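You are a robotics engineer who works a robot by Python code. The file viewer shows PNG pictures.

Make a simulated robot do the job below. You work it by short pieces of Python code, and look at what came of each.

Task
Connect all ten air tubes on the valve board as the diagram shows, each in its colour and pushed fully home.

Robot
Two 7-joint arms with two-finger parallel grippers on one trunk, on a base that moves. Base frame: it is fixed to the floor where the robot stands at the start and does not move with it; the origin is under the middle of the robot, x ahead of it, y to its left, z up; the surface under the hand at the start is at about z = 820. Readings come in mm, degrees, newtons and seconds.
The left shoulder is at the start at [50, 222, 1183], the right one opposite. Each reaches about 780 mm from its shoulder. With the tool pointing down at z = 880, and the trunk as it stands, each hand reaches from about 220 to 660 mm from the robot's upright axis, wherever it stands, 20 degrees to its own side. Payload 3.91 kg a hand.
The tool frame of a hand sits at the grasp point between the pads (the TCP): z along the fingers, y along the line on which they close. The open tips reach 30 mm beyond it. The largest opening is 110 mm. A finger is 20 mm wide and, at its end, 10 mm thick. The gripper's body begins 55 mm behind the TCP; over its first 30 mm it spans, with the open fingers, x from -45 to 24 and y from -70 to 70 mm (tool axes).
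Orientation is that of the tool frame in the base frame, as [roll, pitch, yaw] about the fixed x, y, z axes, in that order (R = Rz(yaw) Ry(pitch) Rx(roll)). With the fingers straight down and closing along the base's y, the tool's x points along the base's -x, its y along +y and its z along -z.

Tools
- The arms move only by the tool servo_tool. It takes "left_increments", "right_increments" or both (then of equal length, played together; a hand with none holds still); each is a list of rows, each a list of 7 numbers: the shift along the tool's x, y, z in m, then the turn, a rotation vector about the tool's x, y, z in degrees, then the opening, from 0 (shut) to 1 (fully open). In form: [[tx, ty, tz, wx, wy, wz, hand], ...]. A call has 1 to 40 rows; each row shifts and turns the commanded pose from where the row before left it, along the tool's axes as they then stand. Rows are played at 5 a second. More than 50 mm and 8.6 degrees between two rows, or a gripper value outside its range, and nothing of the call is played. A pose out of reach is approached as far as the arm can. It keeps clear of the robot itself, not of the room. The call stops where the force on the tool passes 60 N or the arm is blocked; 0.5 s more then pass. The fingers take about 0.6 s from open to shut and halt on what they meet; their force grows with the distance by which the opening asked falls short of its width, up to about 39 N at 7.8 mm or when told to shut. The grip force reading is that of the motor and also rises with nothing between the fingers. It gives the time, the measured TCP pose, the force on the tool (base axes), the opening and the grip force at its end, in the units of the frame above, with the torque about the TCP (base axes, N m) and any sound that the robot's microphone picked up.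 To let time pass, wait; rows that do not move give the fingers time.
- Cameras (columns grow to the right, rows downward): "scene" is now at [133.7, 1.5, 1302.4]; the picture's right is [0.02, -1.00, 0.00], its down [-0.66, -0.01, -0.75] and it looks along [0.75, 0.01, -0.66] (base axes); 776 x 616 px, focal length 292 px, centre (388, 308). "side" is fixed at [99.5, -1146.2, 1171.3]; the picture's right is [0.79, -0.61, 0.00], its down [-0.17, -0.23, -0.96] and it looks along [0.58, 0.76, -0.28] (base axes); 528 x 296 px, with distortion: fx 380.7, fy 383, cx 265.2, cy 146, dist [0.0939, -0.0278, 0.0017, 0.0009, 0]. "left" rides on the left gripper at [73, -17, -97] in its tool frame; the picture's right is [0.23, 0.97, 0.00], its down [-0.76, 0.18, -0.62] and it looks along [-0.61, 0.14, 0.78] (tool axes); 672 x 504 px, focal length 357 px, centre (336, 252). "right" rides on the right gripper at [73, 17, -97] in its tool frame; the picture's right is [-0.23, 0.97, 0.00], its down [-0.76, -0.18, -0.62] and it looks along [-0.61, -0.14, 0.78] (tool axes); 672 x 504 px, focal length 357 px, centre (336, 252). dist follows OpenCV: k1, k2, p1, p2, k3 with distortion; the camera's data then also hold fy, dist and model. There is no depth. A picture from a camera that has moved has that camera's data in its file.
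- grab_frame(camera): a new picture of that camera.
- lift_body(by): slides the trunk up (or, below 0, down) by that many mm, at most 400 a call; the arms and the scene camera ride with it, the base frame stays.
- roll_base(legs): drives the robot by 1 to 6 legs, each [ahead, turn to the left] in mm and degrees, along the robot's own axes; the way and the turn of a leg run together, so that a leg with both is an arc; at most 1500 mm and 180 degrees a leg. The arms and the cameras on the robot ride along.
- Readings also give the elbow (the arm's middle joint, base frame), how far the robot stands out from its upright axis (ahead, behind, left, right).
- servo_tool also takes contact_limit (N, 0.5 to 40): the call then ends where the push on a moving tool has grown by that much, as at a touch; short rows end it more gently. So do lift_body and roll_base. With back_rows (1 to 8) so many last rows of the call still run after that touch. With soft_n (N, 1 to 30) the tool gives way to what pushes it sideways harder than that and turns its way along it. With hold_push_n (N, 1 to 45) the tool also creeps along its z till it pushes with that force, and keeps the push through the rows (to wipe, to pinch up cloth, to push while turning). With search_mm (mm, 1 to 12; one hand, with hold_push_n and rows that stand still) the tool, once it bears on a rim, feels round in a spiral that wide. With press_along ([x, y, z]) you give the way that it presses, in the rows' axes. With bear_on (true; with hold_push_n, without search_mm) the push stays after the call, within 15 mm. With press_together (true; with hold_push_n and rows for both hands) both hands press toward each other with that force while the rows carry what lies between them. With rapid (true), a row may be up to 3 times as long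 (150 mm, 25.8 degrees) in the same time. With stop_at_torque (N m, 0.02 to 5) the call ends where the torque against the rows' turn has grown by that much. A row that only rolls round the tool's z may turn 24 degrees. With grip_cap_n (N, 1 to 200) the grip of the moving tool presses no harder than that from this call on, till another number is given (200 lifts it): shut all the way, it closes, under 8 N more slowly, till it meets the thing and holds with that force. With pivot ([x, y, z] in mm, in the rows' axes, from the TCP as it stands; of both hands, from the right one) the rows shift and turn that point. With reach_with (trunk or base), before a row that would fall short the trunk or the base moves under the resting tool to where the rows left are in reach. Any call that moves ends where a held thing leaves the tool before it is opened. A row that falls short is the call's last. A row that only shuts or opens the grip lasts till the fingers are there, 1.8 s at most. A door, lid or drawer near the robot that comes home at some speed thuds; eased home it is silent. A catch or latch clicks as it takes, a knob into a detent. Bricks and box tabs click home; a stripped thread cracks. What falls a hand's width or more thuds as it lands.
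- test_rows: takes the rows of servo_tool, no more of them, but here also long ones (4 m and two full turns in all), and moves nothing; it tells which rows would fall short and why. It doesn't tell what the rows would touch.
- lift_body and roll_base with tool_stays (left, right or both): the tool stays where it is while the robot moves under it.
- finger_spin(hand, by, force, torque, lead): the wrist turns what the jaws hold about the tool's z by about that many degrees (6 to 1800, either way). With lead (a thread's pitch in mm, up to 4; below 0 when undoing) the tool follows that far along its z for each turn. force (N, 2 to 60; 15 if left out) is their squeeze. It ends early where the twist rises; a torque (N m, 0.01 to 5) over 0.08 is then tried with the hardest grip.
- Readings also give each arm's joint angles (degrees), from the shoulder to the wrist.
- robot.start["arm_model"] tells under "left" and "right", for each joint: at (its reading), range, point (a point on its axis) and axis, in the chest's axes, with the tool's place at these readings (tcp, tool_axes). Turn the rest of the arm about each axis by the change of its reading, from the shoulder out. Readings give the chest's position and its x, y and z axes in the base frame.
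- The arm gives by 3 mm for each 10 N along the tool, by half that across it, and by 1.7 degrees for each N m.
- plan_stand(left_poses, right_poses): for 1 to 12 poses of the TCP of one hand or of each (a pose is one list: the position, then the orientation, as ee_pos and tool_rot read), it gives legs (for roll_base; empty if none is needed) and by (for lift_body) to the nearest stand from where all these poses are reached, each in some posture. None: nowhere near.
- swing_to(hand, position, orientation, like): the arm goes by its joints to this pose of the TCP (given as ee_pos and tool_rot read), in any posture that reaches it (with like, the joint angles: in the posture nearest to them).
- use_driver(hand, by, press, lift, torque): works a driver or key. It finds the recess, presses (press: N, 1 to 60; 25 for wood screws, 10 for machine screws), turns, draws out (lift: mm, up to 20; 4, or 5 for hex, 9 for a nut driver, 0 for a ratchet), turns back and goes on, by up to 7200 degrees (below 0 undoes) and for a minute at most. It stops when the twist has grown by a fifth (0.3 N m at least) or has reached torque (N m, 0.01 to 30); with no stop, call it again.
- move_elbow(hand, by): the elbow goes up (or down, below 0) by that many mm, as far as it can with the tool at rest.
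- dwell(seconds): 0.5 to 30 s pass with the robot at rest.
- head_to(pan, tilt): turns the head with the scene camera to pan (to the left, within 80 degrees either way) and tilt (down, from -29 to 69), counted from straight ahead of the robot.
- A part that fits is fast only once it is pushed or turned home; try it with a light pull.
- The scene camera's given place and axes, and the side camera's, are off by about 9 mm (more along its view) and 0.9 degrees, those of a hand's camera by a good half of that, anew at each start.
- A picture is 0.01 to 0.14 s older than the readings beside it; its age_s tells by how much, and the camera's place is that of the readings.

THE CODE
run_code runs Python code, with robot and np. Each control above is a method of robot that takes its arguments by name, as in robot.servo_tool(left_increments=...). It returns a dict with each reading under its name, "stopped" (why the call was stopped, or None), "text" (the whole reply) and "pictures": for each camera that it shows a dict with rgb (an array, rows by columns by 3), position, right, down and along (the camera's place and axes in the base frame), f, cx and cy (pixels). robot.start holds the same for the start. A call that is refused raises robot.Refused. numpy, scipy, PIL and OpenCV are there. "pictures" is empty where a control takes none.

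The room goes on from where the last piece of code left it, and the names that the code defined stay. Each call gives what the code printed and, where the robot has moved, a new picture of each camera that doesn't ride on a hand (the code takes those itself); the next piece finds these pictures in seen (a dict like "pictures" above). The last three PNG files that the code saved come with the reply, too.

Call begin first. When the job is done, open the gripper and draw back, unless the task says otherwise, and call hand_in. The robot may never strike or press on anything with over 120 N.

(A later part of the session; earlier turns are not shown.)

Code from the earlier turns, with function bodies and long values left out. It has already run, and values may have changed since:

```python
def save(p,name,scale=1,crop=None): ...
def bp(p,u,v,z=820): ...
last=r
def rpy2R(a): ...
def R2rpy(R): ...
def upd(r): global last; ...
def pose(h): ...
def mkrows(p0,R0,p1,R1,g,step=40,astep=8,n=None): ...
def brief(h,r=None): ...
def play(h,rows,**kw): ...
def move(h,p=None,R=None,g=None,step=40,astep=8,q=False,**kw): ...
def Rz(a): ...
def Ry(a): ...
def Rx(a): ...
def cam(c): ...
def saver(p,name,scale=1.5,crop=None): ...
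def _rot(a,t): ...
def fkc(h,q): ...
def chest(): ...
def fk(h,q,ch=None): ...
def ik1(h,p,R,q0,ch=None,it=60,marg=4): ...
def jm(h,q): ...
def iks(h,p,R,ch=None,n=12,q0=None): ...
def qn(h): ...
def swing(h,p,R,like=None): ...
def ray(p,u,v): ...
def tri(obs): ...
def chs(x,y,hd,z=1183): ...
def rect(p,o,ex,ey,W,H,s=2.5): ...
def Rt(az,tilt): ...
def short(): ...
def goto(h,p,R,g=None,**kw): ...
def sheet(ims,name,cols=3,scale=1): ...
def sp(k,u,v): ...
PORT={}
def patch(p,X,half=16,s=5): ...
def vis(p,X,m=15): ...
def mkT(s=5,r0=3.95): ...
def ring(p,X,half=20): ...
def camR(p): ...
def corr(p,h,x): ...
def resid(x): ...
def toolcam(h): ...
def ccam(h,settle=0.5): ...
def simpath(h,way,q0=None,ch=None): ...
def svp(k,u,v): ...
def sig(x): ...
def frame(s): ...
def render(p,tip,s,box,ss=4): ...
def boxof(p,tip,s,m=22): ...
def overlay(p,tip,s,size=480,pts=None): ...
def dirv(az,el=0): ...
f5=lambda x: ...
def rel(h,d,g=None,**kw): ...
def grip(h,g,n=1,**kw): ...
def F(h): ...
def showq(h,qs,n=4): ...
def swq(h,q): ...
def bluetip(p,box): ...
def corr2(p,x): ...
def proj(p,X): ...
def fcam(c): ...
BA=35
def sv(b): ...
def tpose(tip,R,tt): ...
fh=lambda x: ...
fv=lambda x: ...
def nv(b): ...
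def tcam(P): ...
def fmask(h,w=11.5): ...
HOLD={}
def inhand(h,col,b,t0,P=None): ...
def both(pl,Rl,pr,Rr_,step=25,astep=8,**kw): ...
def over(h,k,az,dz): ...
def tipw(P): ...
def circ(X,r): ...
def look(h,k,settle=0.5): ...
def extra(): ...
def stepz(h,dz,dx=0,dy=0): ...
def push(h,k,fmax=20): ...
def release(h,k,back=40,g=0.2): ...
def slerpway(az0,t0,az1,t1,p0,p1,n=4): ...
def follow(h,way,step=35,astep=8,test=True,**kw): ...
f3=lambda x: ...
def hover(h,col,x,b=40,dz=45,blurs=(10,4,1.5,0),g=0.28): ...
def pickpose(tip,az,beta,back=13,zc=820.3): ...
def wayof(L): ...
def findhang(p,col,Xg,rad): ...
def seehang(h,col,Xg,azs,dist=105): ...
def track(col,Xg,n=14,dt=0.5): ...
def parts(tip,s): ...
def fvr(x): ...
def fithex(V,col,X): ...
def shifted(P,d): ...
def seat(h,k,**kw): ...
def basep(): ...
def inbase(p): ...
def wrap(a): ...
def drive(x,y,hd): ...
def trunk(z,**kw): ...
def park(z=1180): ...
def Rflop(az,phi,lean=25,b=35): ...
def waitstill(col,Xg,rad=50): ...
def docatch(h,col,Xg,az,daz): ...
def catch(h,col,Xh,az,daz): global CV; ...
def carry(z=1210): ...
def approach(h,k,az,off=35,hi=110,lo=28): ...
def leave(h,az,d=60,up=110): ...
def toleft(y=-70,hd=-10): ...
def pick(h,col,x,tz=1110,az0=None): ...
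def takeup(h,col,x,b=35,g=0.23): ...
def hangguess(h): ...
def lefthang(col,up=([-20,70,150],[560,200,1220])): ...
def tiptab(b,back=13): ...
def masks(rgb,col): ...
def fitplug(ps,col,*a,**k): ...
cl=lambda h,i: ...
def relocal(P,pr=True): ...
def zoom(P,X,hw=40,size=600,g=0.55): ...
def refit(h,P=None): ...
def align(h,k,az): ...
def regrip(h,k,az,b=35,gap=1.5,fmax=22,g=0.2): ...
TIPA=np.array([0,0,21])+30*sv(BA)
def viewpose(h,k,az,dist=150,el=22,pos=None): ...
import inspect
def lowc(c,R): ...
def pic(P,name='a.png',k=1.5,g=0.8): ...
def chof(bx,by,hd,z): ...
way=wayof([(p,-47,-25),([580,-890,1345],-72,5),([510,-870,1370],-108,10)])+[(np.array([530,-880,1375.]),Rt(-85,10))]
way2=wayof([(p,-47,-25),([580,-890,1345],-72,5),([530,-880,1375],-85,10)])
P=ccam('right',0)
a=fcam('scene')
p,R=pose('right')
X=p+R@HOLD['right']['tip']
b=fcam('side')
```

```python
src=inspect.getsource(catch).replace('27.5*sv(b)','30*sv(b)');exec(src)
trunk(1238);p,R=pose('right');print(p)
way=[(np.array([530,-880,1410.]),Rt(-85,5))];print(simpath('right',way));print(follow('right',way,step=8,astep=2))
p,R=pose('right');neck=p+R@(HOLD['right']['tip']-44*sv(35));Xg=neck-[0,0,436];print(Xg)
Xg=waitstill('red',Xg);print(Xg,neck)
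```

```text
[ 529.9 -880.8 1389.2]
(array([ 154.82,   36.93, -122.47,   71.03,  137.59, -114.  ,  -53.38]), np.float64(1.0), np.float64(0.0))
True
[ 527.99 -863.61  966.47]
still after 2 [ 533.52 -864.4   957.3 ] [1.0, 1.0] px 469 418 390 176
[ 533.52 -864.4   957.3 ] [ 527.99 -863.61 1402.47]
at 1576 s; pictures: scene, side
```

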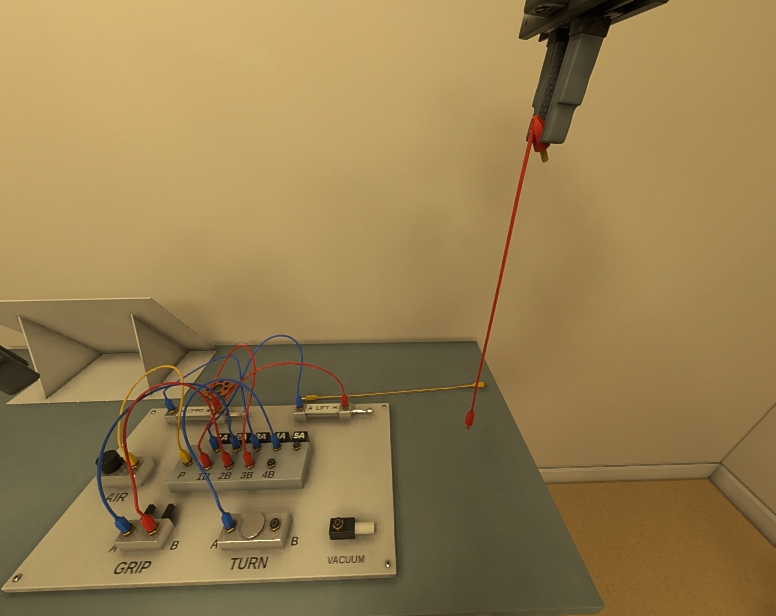

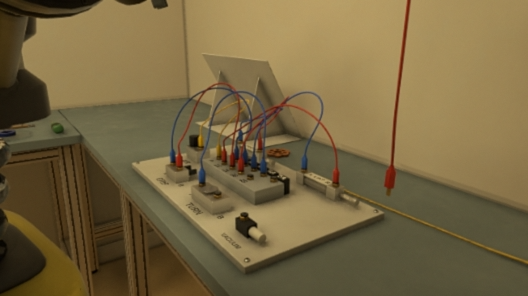

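```python
def catchway(Xg,az,daz):
    R1=Rt(az+daz,25);R2=Rt(az,25);R3=Rt(az+daz,BA);R4=Rt(az,BA)
    return [(tpose(Xg,R1,[14,0,120])+dirv(az+daz)*50,R1),(tpose(Xg,R1,[14,0,95]),R1),(tpose(Xg,R2,[14,0,95]),R2),(tpose(Xg,R3,TIPA)+dirv(az+daz)*25,R3),(tpose(Xg,R3,TIPA),R3),(tpose(Xg,R4,TIPA),R4)]
w0=[(np.array([450,-620,1180.]),Rt(135,20))]
for az,daz in ((88,47),(100,40),(103,40)):
    w=w0+catchway(Xg,az,daz)
    for i in range(1,len(w)+1):
        q,m,e=simpath('left',w[:i]);J=fk('left',q)[2];print(az,i,np.round(w[i-1][0]),np.round(q),m,e,'elbow',np.round(J[3]),'wrist',np.round(J[5]))
```

```text
88 1 [ 450. -620. 1180.] [111.  29. -87. 118. 101. -76.  36.] 22.3 0.0 elbow [ 335. -295. 1337.] wrist [ 404. -574. 1359.]
88 2 [ 471. -802. 1072.] [ 99.  -5. -96.  98.  78. -66.  53.] 18.0 0.0 elbow [ 405. -459. 1280.] wrist [ 414. -745. 1244.]
88 3 [ 514. -845. 1049.] [ 93. -14. -96.  80.  77. -65.  43.] 9.0 0.0 elbow [ 405. -506. 1251.] wrist [ 457. -788. 1222.]
88 4 [ 534. -837. 1049.] [ 84. -13. -86.  64.  94. -70. -27.] 9.0 0.0 elbow [ 405. -500. 1213.] wrist [ 537. -757. 1222.]
88 5 [ 507. -838. 1005.] [ 80.  -8. -96.  90.  53. -62.  51.] 9.0 0.0 elbow [ 403. -475. 1185.] wrist [ 430. -761. 1160.]
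88 6 [ 525. -856. 1005.] [ 79. -12. -94.  82.  55. -61.  47.] 9.0 0.0 elbow [ 401. -495. 1181.] wrist [ 448. -779. 1160.]
88 7 [ 534. -852. 1005.] [ 75. -11. -85.  65.  91. -60. -32.] 9.0 0.0 elbow [ 398. -491. 1164.] wrist [ 538. -743. 1160.]
100 1 [ 450. -620. 1180.] [111.  29. -87. 118. 101. -76.  36.] 22.3 0.0 elbow [ 335. -295. 1337.] wrist [ 404. -574. 1359.]
100 2 [ 466. -808. 1072.] [100.  -7. -97.  98.  77. -67.  60.] 15.9 0.0 elbow [ 405. -470. 1286.] wrist [ 405. -756. 1244.]
100 3 [ 512. -847. 1049.] [ 94. -15. -97.  80.  76. -66.  50.] 7.7 0.0 elbow [ 404. -512. 1255.] wrist [ 451. -795. 1222.]
100 4 [ 529. -837. 1049.] [ 86. -11. -89.  71.  90. -66.  -9.] 7.7 0.0 elbow [ 407. -491. 1220.] wrist [ 515. -758. 1222.]
100 5 [ 505. -841. 1005.] [ 80. -10. -97.  90.  51. -64.  58.] 7.7 0.0 elbow [ 404. -484. 1188.] wrist [ 422. -770. 1160.]
100 6 [ 524. -857. 1005.] [ 79. -13. -95.  82.  53. -63.  54.] 7.7 0.0 elbow [ 401. -502. 1185.] wrist [ 441. -787. 1160.]
100 7 [ 531. -853. 1005.] [ 76.  -9. -89.  72.  83. -54. -11.] 7.7 0.0 elbow [ 400. -479. 1171.] wrist [ 512. -745. 1160.]
103 1 [ 450. -620. 1180.] [111.  29. -87. 118. 101. -76.  36.] 22.3 0.0 elbow [ 335. -295. 1337.] wrist [ 404. -574. 1359.]
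103 2 [ 463. -811. 1072.] [100.  -9. -97.  98.  76. -68.  64.] 14.5 0.0 elbow [ 404. -478. 1289.] wrist [ 399. -763. 1244.]
103 3 [ 512. -848. 1049.] [ 94. -16. -97.  80.  76. -67.  54.] 6.9 0.0 elbow [ 403. -516. 1257.] wrist [ 447. -799. 1222.]
103 4 [ 527. -838. 1049.] [ 87. -11. -89.  72.  88. -65.  -4.] 6.9 0.0 elbow [ 407. -489. 1222.] wrist [ 509. -759. 1222.]
103 5 [ 504. -842. 1005.] [ 81. -11. -97.  89.  50. -66.  62.] 6.9 0.0 elbow [ 403. -490. 1190.] wrist [ 417. -776. 1160.]
103 6 [ 524. -857. 1005.] [ 80. -14. -96.  82.  52. -64.  58.] 6.9 0.0 elbow [ 401. -506. 1186.] wrist [ 437. -791. 1160.]
103 7 [ 531. -853. 1005.] [ 77.  -8. -90.  74.  80. -54.  -6.] 6.9 0.0 elbow [ 401. -478. 1173.] wrist [ 506. -746. 1160.]
at 1576 s; pictures: none, as the robot has not moved
```

```python
goto('left',[450,-620,1180],Rt(135,20),g=0.8,step=25)
ims=docatch('left','red',Xg,90,45);sheet(ims,'a.png',cols=3)
```

```text
rough [ 527.66 -864.19  961.77] [0.4, 0.4] guess [ 533.52 -864.4   957.3 ]
hang [ 527.72 -863.9   957.55] 0.45
corner az -93.34100008607149 -> 86.65899991392851 0.47
in fingers [13.95  1.77 48.35] beta 36.6 side -0.7 0.45
left t 1593.4 pos [530.0, -855.2, 1003.8] rot [-179.8, 34.7, 86.7] F [-0.1, -0.7, -0.4] w 11.1 gf 38.5 
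left inhand [ 0.91 -0.79] 0.24 tip [18.42 -0.79 45.82]
at 1593 s; pictures: scene, side, a.png
```

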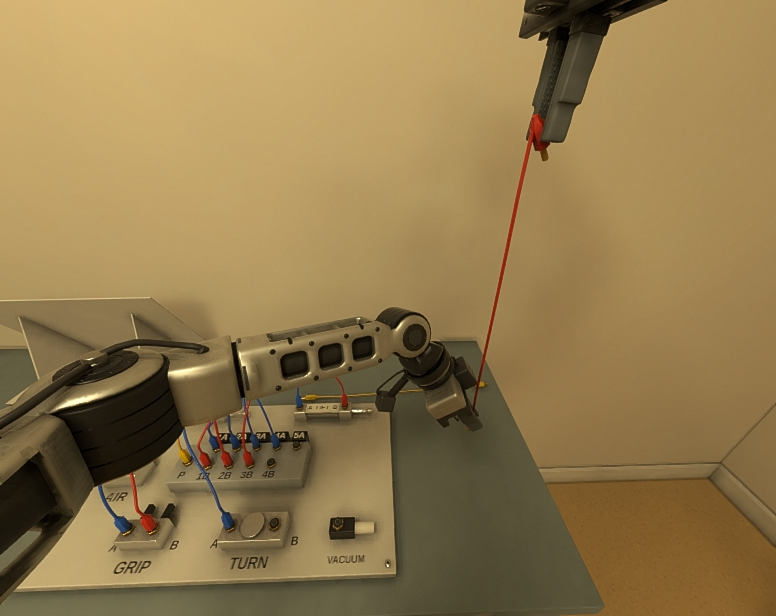

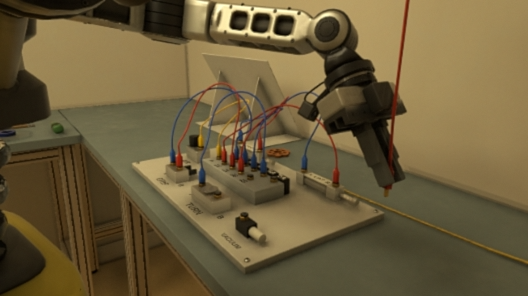

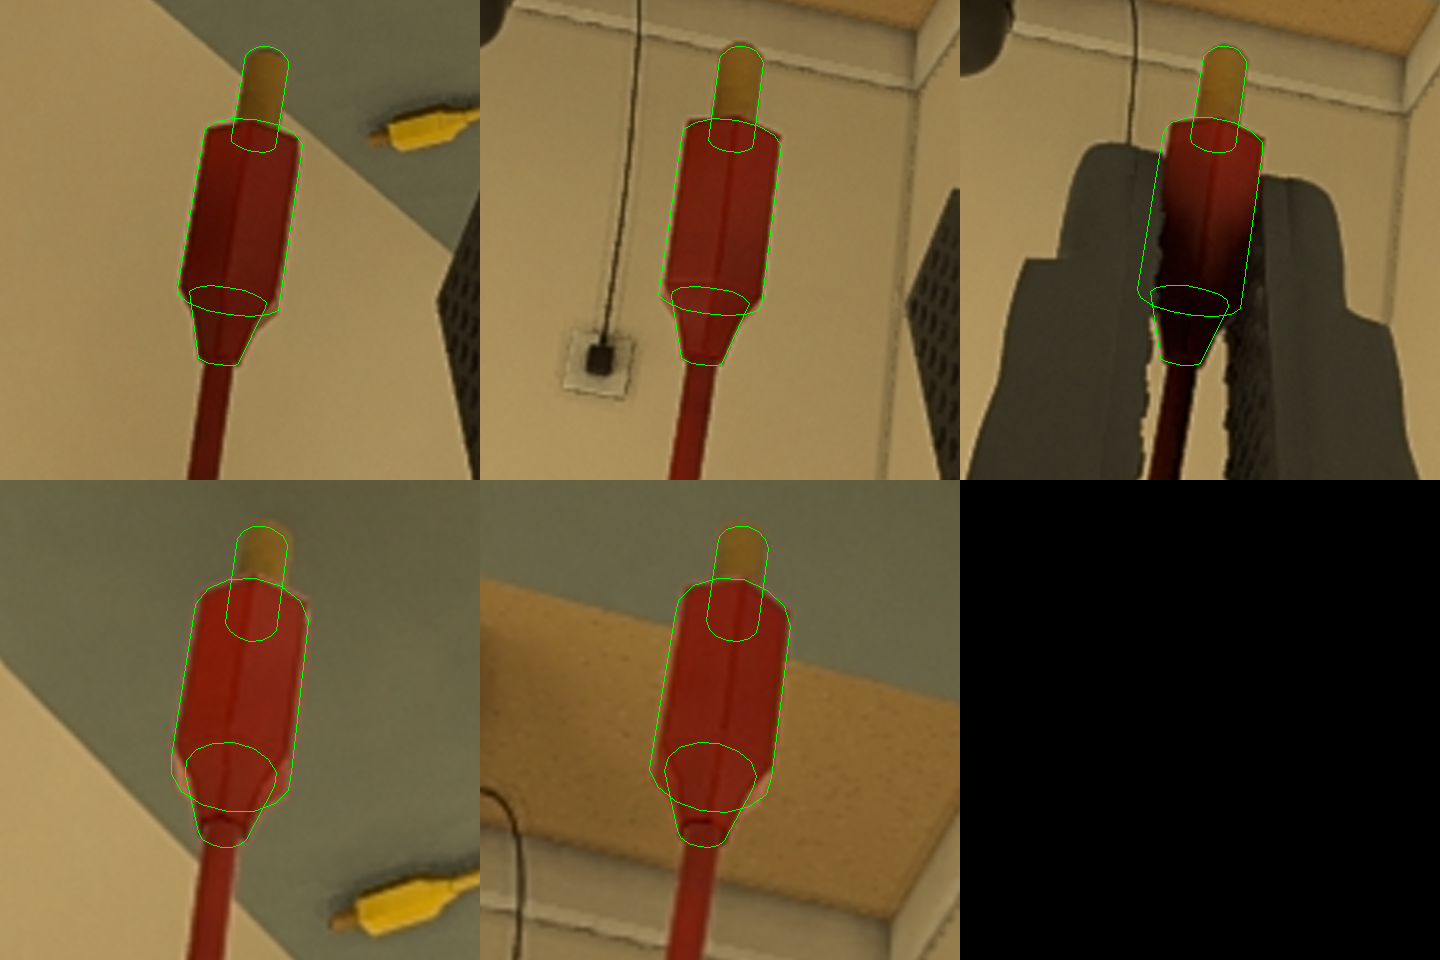

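```python
both([515,-770,1080],Rt(98,35),[520,-880,1370],Rt(-95,18),step=15);a1=fcam('scene')
both([500,-710,1160],Rt(110,35),[510,-890,1290],Rt(-105,30),step=15);upd(robot.dwell(seconds=1));a2=fcam('scene')
brief('left');brief('right')
sheet([a1,a2],'a.png',cols=2)
```

```text
left t 1598.5 pos [501.3, -711.4, 1158.1] rot [179.9, 35.0, 110.0] F [0.3, -0.4, -0.1] w 11.1 gf 38.7 
right t 1598.5 pos [509.4, -890.2, 1290.8] rot [-179.8, 29.8, -105.4] F [-0.3, 0.0, -0.2] w 12.1 gf 39.2
at 1599 s; pictures: scene, side, a.png
```

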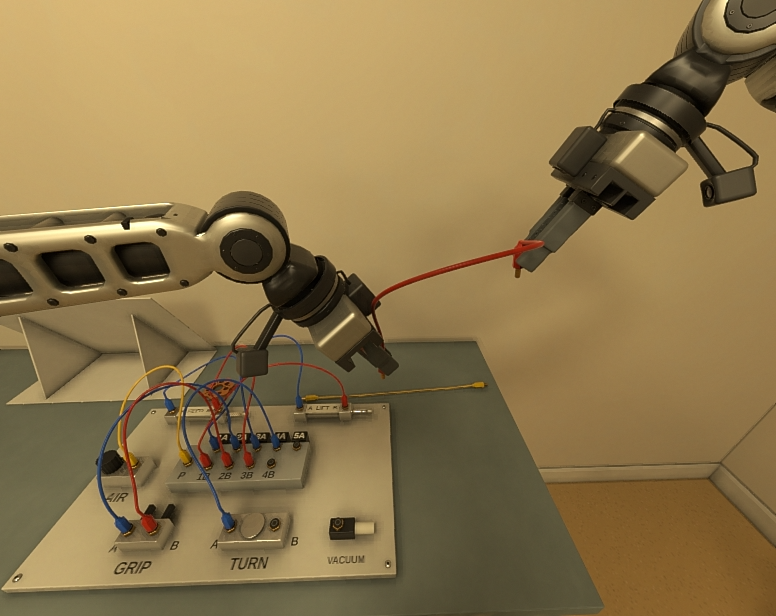

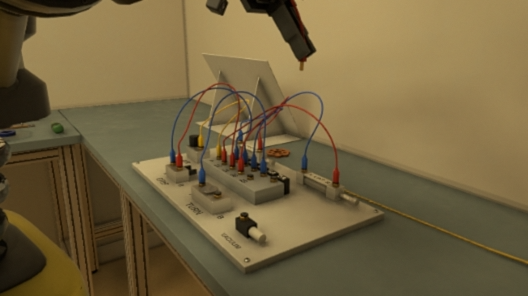

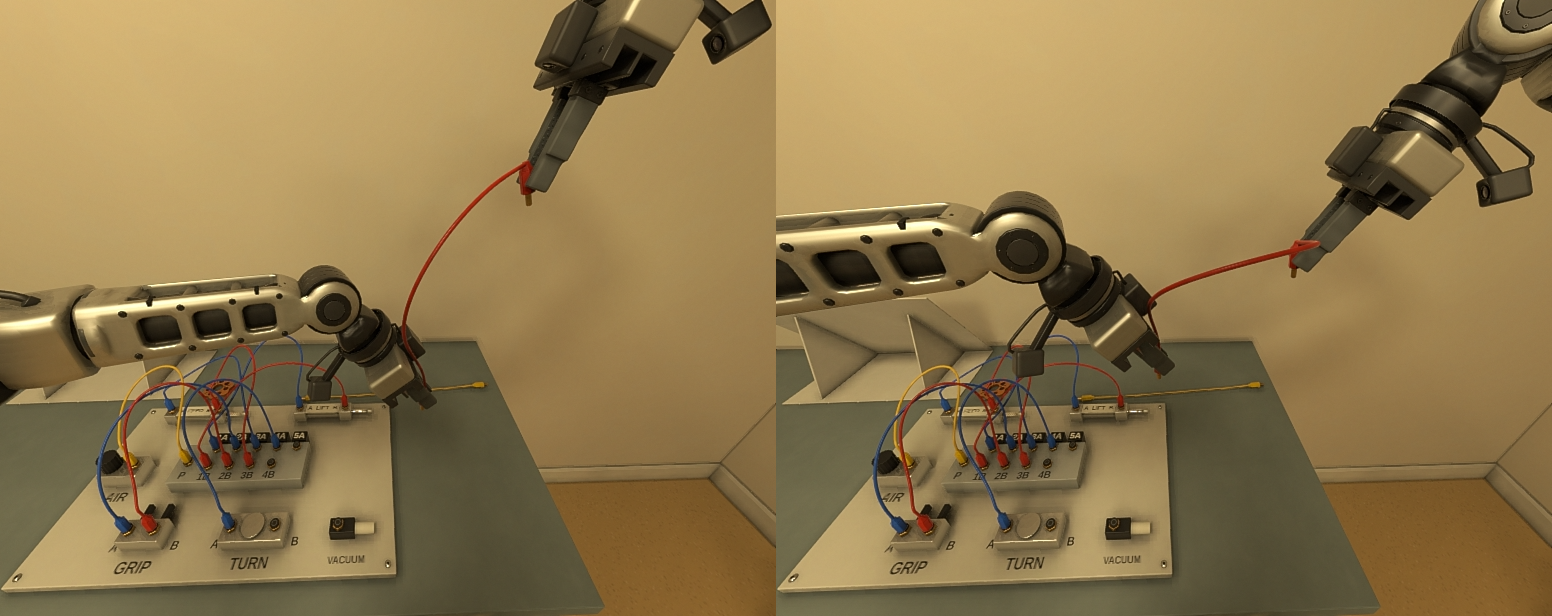

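```python
a=fcam('scene');p,R=pose('right');X=p+R@HOLD['right']['tip']
save(zoom(a,X+[0,0,30],40,800,0.7),'a.png')
PL=ccam('left',0);PR=ccam('right',0)
pic(PL,'b.png',1.5,0.7);pic(PR,'c.png',1.5,0.6)
```

```text
at 1599 s; pictures: a.png, b.png, c.png
```

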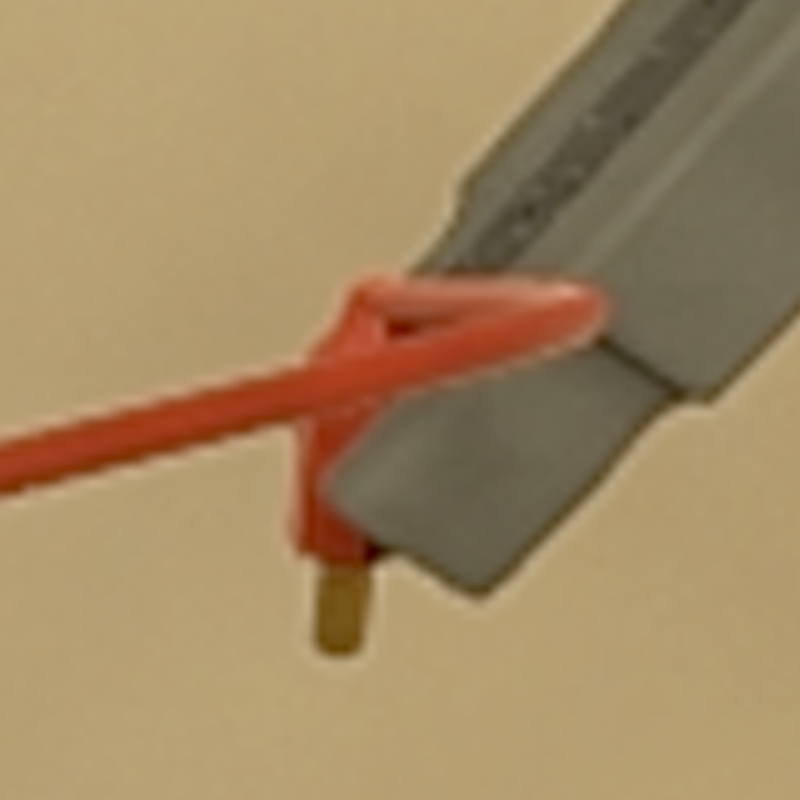

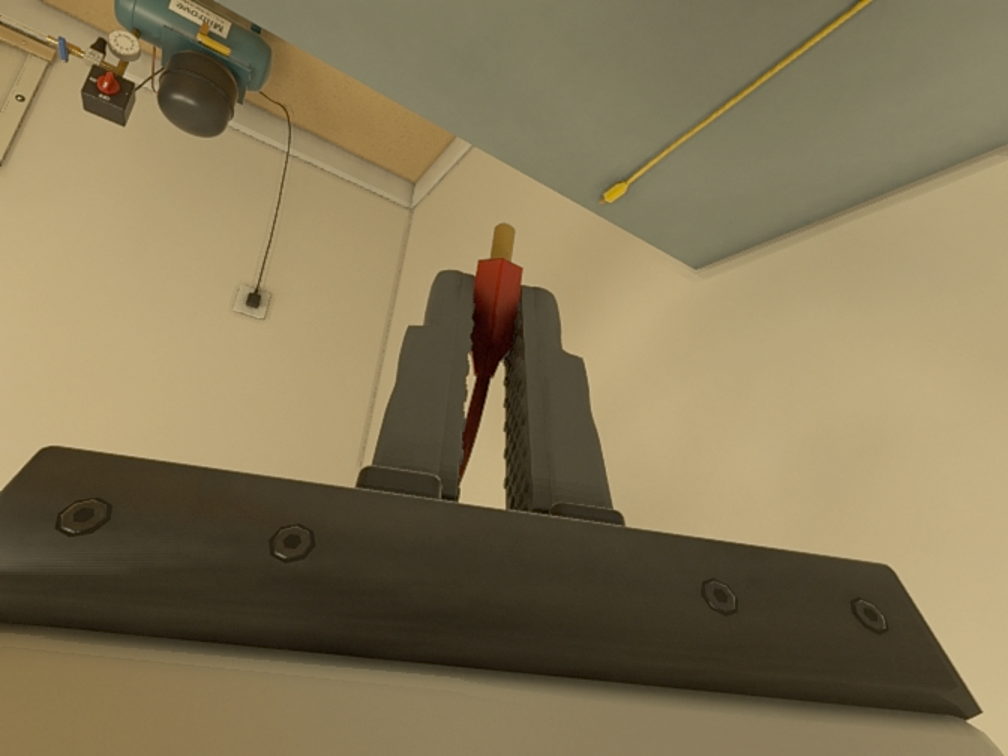

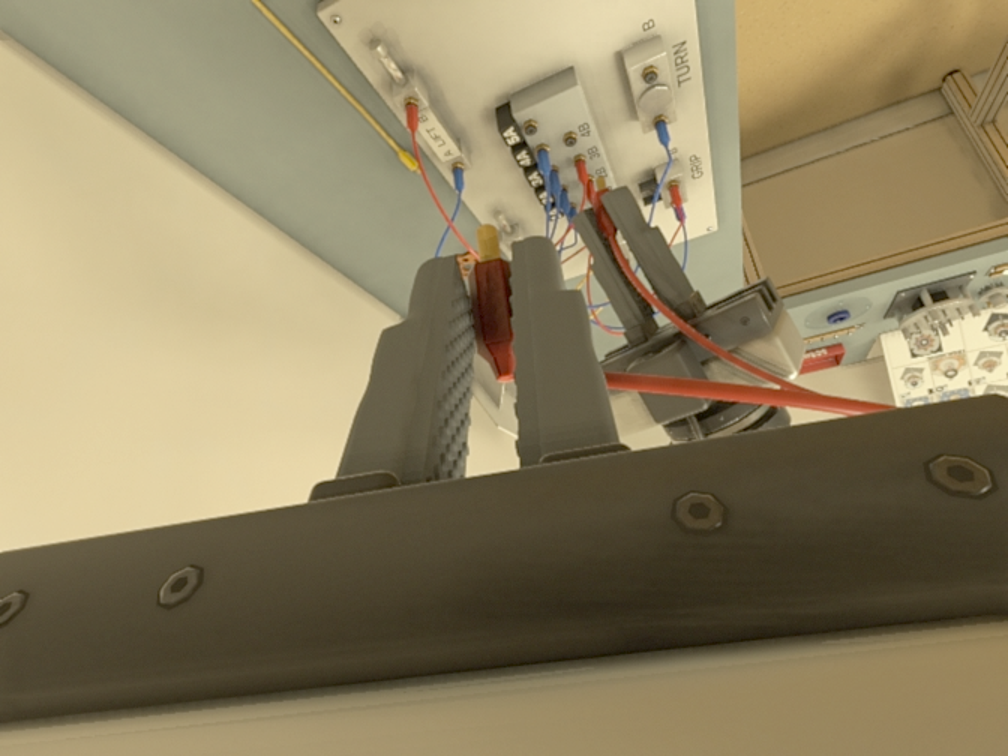

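```python
both([490,-640,1220],Rt(122,35),[505,-850,1235],Rt(-110,35),step=15);a1=fcam('scene')
carry(1230);upd(robot.dwell(seconds=1));a2=fcam('scene')
im=inhand('right','red',35,tiptab(35)-0.8*nv(35))
sheet([a1,a2],'a.png',cols=2);save(im,'b.png')
```

```text
right inhand [-1.45  1.03] 0.13 tip [ 8.83  1.03 46.79]
at 1603 s; pictures: scene, side, a.png, b.png
```

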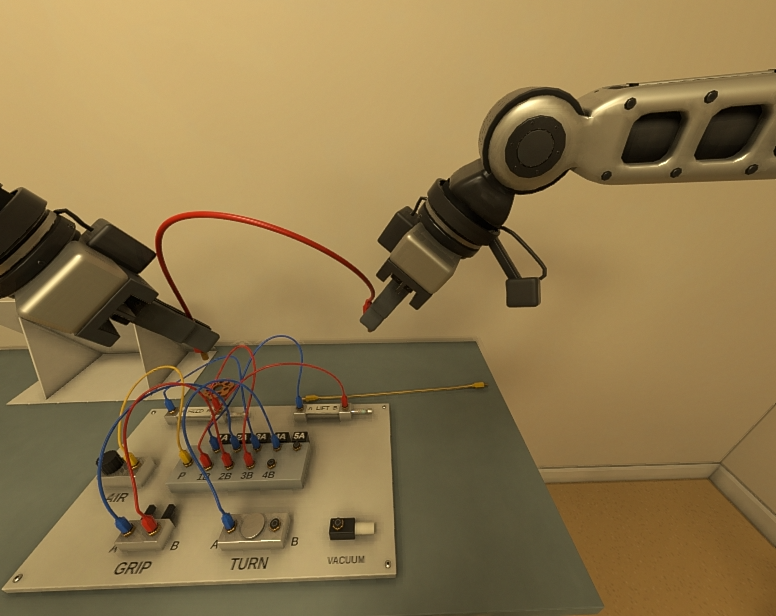

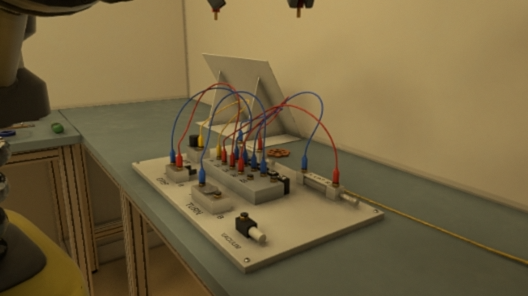

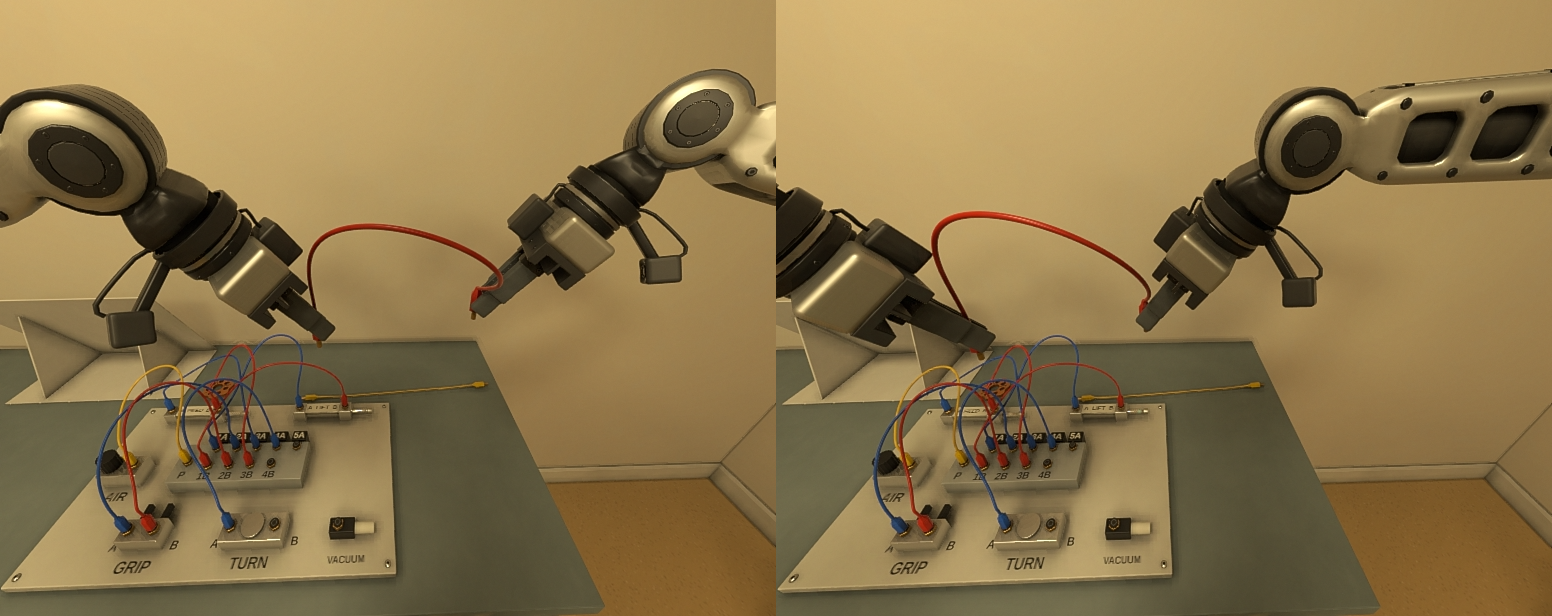

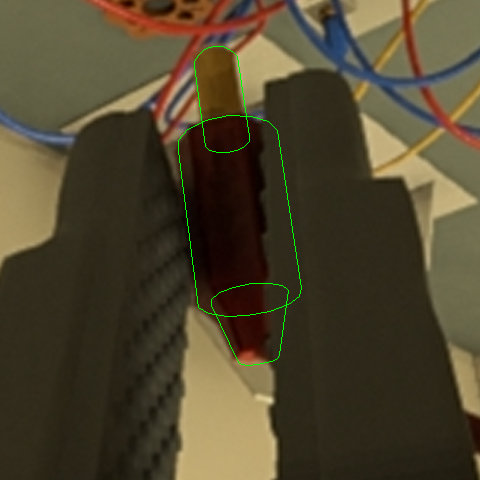

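```python
def carrypose(h,st,z=1210):
    c,C=chof(*st);s=1 if h=='left' else -1
    p=c+C@[390,100*s,0];p[2]=z;return p,Rt(st[2]+125*s,35)
for st in [(0,-500,0,1200),(0,-560,0,1200),(20,-600,5,1200)]:
    ch=chof(*st);print(st)
    for az in (-130,-140,-150):
        p,R=over('right','4B',az,28);q,m,e=simpath('right',[(p+dirv(az)*35+[0,0,200],R),(p+dirv(az)*35,R),(p-[0,0,45],R)],qn('right'),ch);J=fk('right',q,ch)[2];print(' R',az,np.round(q),m,e,np.round(J[3]),np.round(J[5]))
    for az in (185,195,205):
        p,R=over('left','TB',az,28);q,m,e=simpath('left',[(np.array([370,-450,1100.]),Rt(140,35)),(p+dirv(az)*35+[0,0,120],R),(p+dirv(az)*35,R),(p-[0,0,45],R)],qn('left'),ch);J=fk('left',q,ch)[2];print(' L',az,np.round(q),m,e,np.round(J[3]),np.round(J[5]))
print({k:np.round(PORT[k]).tolist() for k in PORT})
```

```text
(0, -500, 0, 1200)
 R -130 [  79.   28. -102.   85.   72.  -38.   15.] 26.3 0.0 [ 318. -842. 1146.] [ 472. -615. 1056.]
 R -140 [  81.   26. -105.   88.   61.  -41.   37.] 25.3 0.0 [ 321. -837. 1152.] [ 456. -600. 1056.]
 R -150 [  82.   24. -107.   90.   52.  -46.   55.] 24.4 0.0 [ 326. -826. 1157.] [ 443. -581. 1056.]
 L 185 [  83.    2. -112.   96.   44.  -81.  112.] 9.5 0.0 [ 345. -288. 1158.] [ 329. -557. 1054.]
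 L 195 [  85.   -3. -113.   91.   50.  -84.  120.] 9.5 0.0 [ 344. -312. 1164.] [ 333. -578. 1054.]
 L 205 [  85.   -7. -113.   86.   56.  -87.  127.] 9.5 0.0 [ 341. -334. 1168.] [ 341. -599. 1054.]
(0, -560, 0, 1200)
 R -130 [  79.   18. -102.   80.   70.  -40.   21.] 25.6 0.0 [ 334. -854. 1142.] [ 472. -615. 1056.]
 R -140 [  81.   16. -105.   82.   60.  -43.   42.] 24.8 0.0 [ 337. -846. 1149.] [ 456. -600. 1056.]
 R -150 [  82.   13. -107.   83.   53.  -47.   59.] 24.1 0.0 [ 340. -833. 1155.] [ 443. -581. 1056.]
 L 185 [  82.   14. -111.  106.   40.  -81.  111.] 5.8 0.0 [ 340. -286. 1154.] [ 329. -557. 1054.]
 L 195 [  85.    9. -113.  102.   45.  -85.  120.] 5.8 0.0 [ 345. -312. 1164.] [ 333. -578. 1054.]
 L 205 [  86.    4. -114.   97.   52.  -87.  128.] 5.8 0.0 [ 347. -336. 1172.] [ 340. -599. 1054.]
(20, -600, 5, 1200)
 R -130 [  81.   19. -106.   86.   62.  -41.   37.] 25.5 0.0 [ 378. -871. 1152.] [ 472. -615. 1056.]
 R -140 [  83.   17. -108.   88.   53.  -45.   55.] 24.6 0.0 [ 381. -860. 1157.] [ 456. -600. 1056.]
 R -150 [  84.   14. -110.   88.   49.  -51.   70.] 23.9 0.0 [ 384. -843. 1163.] [ 443. -581. 1056.]
 L 185 [  81.   16. -111.  111.   37.  -81.  108.] 4.6 0.0 [ 330. -284. 1150.] [ 329. -557. 1054.]
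 L 195 [  84.   11. -113.  108.   42.  -85.  119.] 4.4 0.0 [ 339. -311. 1162.] [ 333. -578. 1054.]
 L 205 [  86.    6. -115.  103.   49.  -87.  128.] 4.3 0.0 [ 345. -336. 1172.] [ 340. -599. 1054.]
{'AIR': [569.0, -269.0, 876.0], 'P': [569.0, -363.0, 874.0], '1A': [593.0, -404.0, 874.0], '2A': [591.0, -442.0, 874.0], '3A': [589.0, -480.0, 874.0], '4A': [588.0, -518.0, 874.0], '5A': [586.0, -556.0, 874.0], '1B': [559.0, -402.0, 874.0], '2B': [557.0, -440.0, 874.0], '3B': [555.0, -478.0, 874.0], '4B': [554.0, -516.0, 874.0], 'FA': [699.0, -263.0, 870.0], 'FB': [694.0, -364.0, 870.0], 'LA': [686.0, -544.0, 869.0], 'LB': [681.0, -644.0, 870.0], 'GA': [466.0, -324.0, 870.0], 'GB': [464.0, -361.0, 870.0], 'TA': [458.0, -479.0, 870.0], 'TB': [455.0, -547.0, 870.0], 'VAC': [449.0, -643.0, 863.0]}
at 1603 s; pictures: none, as the robot has not moved
```

```python
drive(0,-520,0);trunk(1205);upd(robot.head_to(pan=0,tilt=42))
brief('left');brief('right')
p,R=over('right','4B',-130,28)
both([355,-490,1130],Rt(145,35),p+dirv(-130)*70+[0,0,190],R,step=15)
brief('left');brief('right')
P=relocal(ccam('right'));pic(P,'a.png')
```

```text
base [   1.3 -519.1   -1.1] None
left t 1616.8 pos [392.3, -426.4, 1195.1] rot [-180.0, 35.0, 123.7] F [-0.2, 0.1, 0.3] w 11.0 gf 38.9 
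right t 1616.8 pos [387.2, -627.1, 1194.2] rot [-179.9, 35.0, -126.4] F [-0.1, -0.1, -0.8] w 12.1 gf 38.3 
left t 1619.1 pos [355.9, -491.4, 1130.8] rot [179.8, 34.9, 144.8] F [-0.6, -0.5, 0.3] w 11.0 gf 39.2 
right t 1619.1 pos [496.4, -585.2, 1134.1] rot [-179.8, 34.7, -129.4] F [-0.6, 0.2, 0.1] w 12.1 gf 38.7 
reloc [] [0. 0. 0.]
at 1620 s; pictures: scene, side, a.png
```

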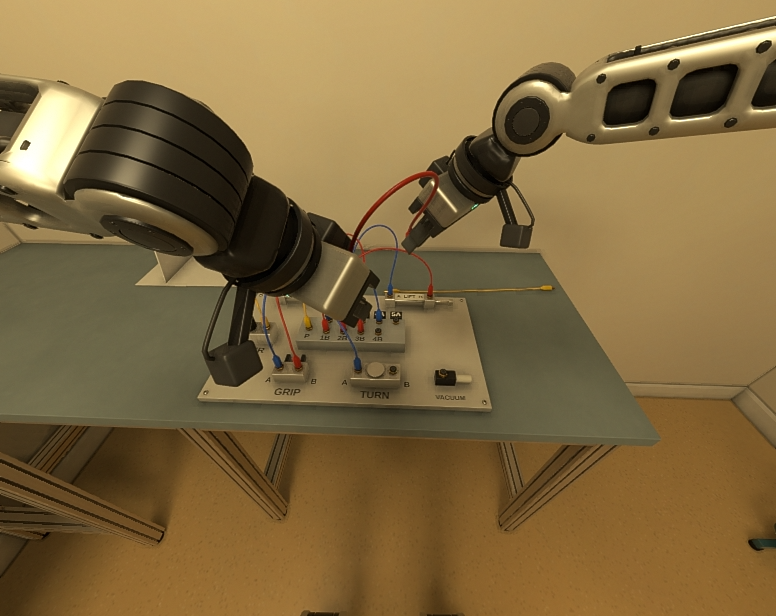

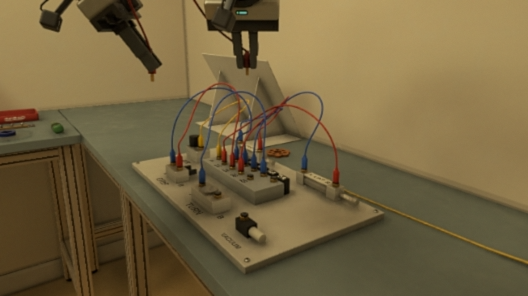

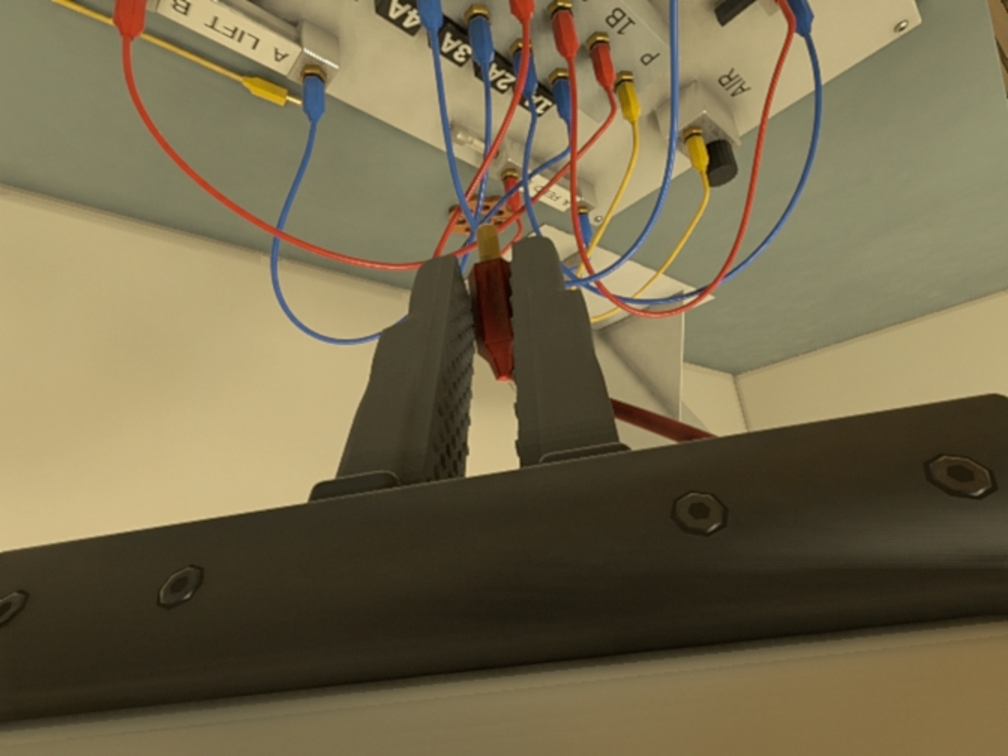

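```python
az=-130;p,R=over('right','4B',az,28)
both([350,-500,1075],Rt(145,35),p+dirv(az)*70+[0,0,60],R,step=12,contact_limit=5);print(last['stopped'])
goto('right',p+dirv(az)*45+[0,0,8],R,step=10,contact_limit=5);print(last['stopped'])
goto('right',p,R,step=8,contact_limit=5);print(last['stopped'],F('right'))
P=relocal(ccam('right'));pic(P,'a.png')
im=align('right','4B',az);save(im,'b.png')
```

```text
None
None
None [ 0.4  0.  -0.2]
reloc ['5A', '4B'] [ 0.26 -0.91  0.08]
right refit n,y [-0.08 -0.08] 0.14 width 12.1
reloc ['5A', '4B'] [-0.18 -0.5   0.4 ]
right 4B tip-port [ 0.88 -2.12 14.27] axis [-0.  0. -1.] F [0.3 0.1 0.1]
reloc ['5A', '4B'] [-0.02 -1.07 -1.01]
right 4B tip-port [-0.87  0.09  5.06] axis [-0.    0.01 -1.  ] F [-0.4  0.3 -0.1]
at 1634 s; pictures: scene, side, a.png, b.png
```

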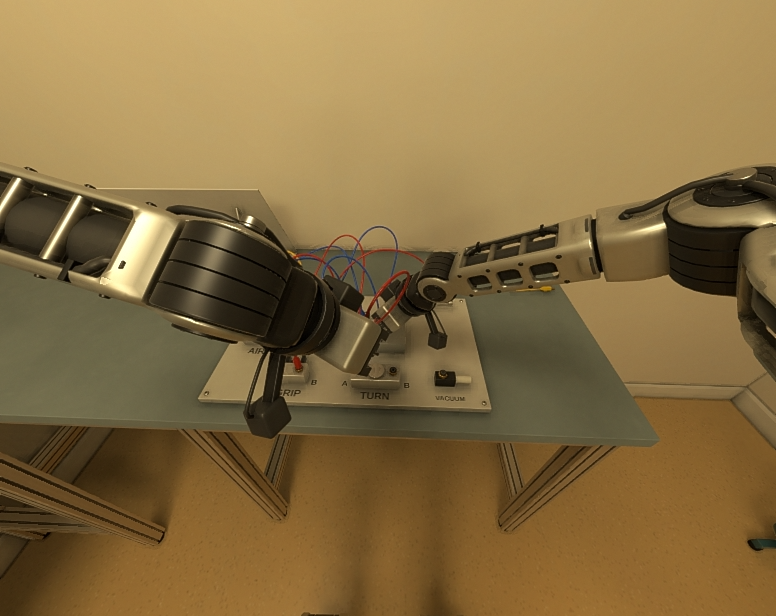

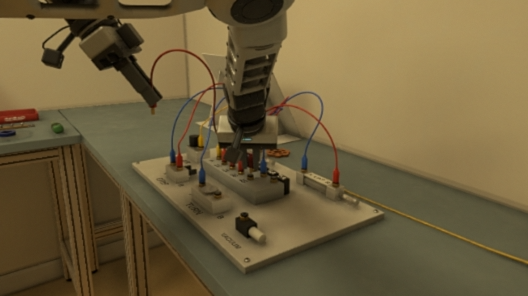

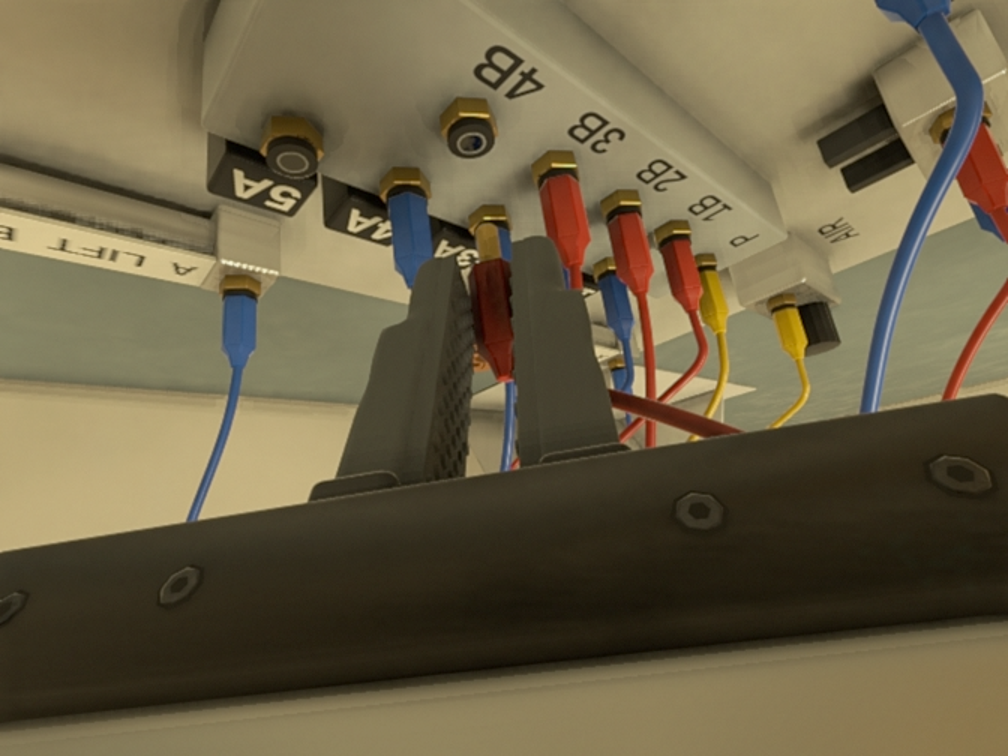

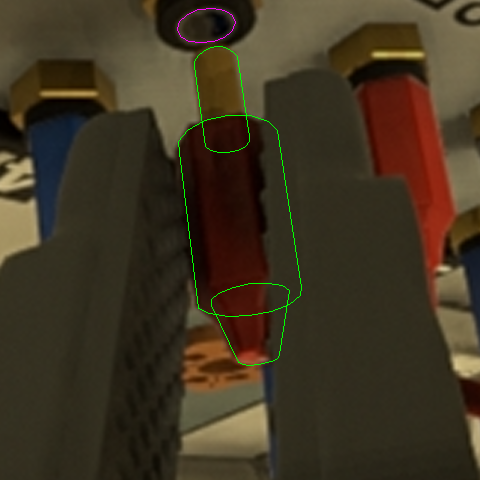

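```python
ok,ims=seat('right','4B',back=35,g=0.19);print(ok);sheet(ims,'a.png',cols=2)
```

```text
2/2.2:0(1) | 0/0.1:-0(0) | -2/-1.9:2(1) | -4/-2.6:2(3) | -6/-4.5:5(2) | -8/-6.2:4(3) | -10/-6.7:5(2) | -12/-7.7:7(2) | -14/-9.2:10(2) | -16/-9.2:12(2) | -18/-13.0:9(3) heard: snap | -20/-13.4:12(2) | -22/-13.5:15(4) | -24/-14.2:19(4) | -26/-14.2:23(5)
reloc ['5A'] [ 0.57 -1.3   0.3 ]
right 4B tip-port [  0.67   0.73 -13.45] axis [ 0.02  0.01 -1.  ] F [-4.6 -2.1 22.7]
pull [5.7, 4.5, 2.3, 1.1, -1.6, -4.9] rose 0.5 []
right t 1652.6 pos [529.3, -547.2, 934.4] rot [-179.9, 35.1, -129.9] F [1.0, -0.9, 0.2] w 20.3 gf 0.1 
reloc ['5A'] [ 0.2  -1.17 -0.36]
True
at 1653 s; pictures: scene, side, a.png
```

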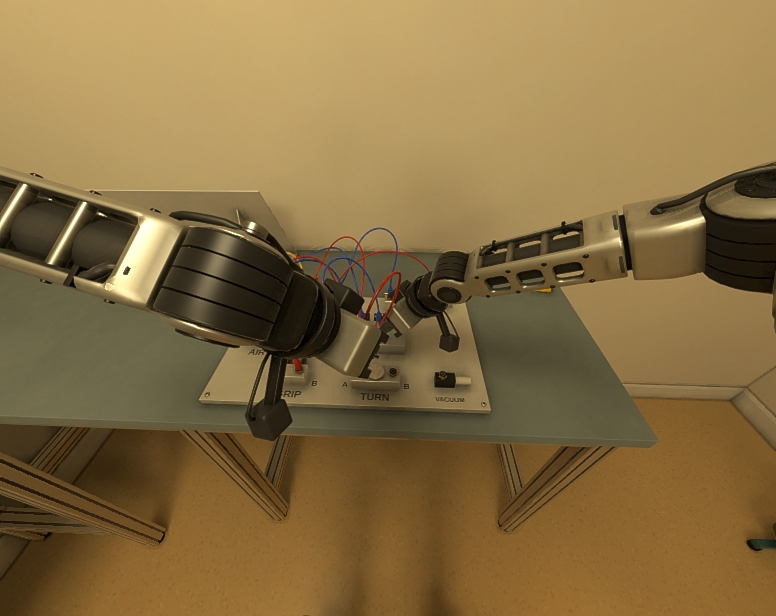

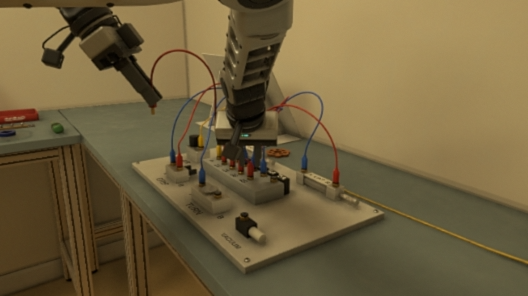

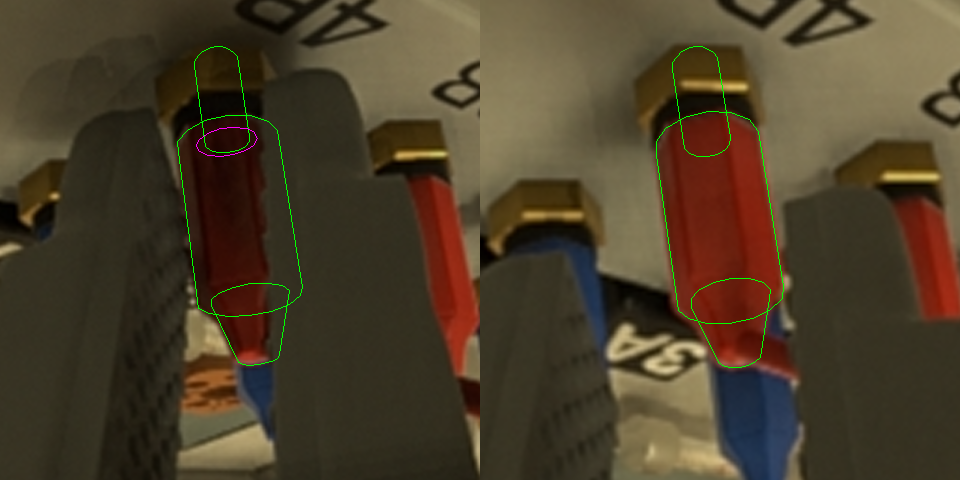

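```python
print(leave('right',-110,d=130,up=90))
goto('right',[470,-760,1130],Rt(-125,25),step=20)
a1=fcam('scene');b1=fcam('side')
az=195;p,R=over('left','TB',az,28)
goto('left',p+dirv(az)*60+[0,0,90],R,step=10,astep=6,contact_limit=5);brief('left');print(qn('left'))
P=relocal(ccam('left'));pic(P,'a.png');pic(b1,'b.png',2)
```

```text
right t 1661.1 pos [484.1, -668.8, 1039.7] rot [-180.0, 35.1, -129.9] F [-0.2, -0.1, 0.1] w 20.3 gf 0.0 
True
left t 1666.7 pos [384.9, -563.5, 1035.8] rot [-179.7, 36.4, -164.7] F [-0.7, -0.1, 0.0] w 11.0 gf 38.7 
[  99.4    0.6 -100.4  110.1   65.6  -98.3  125.7]
reloc ['TB'] [-1.13  0.39 -0.86]
at 1667 s; pictures: scene, side, a.png, b.png
```

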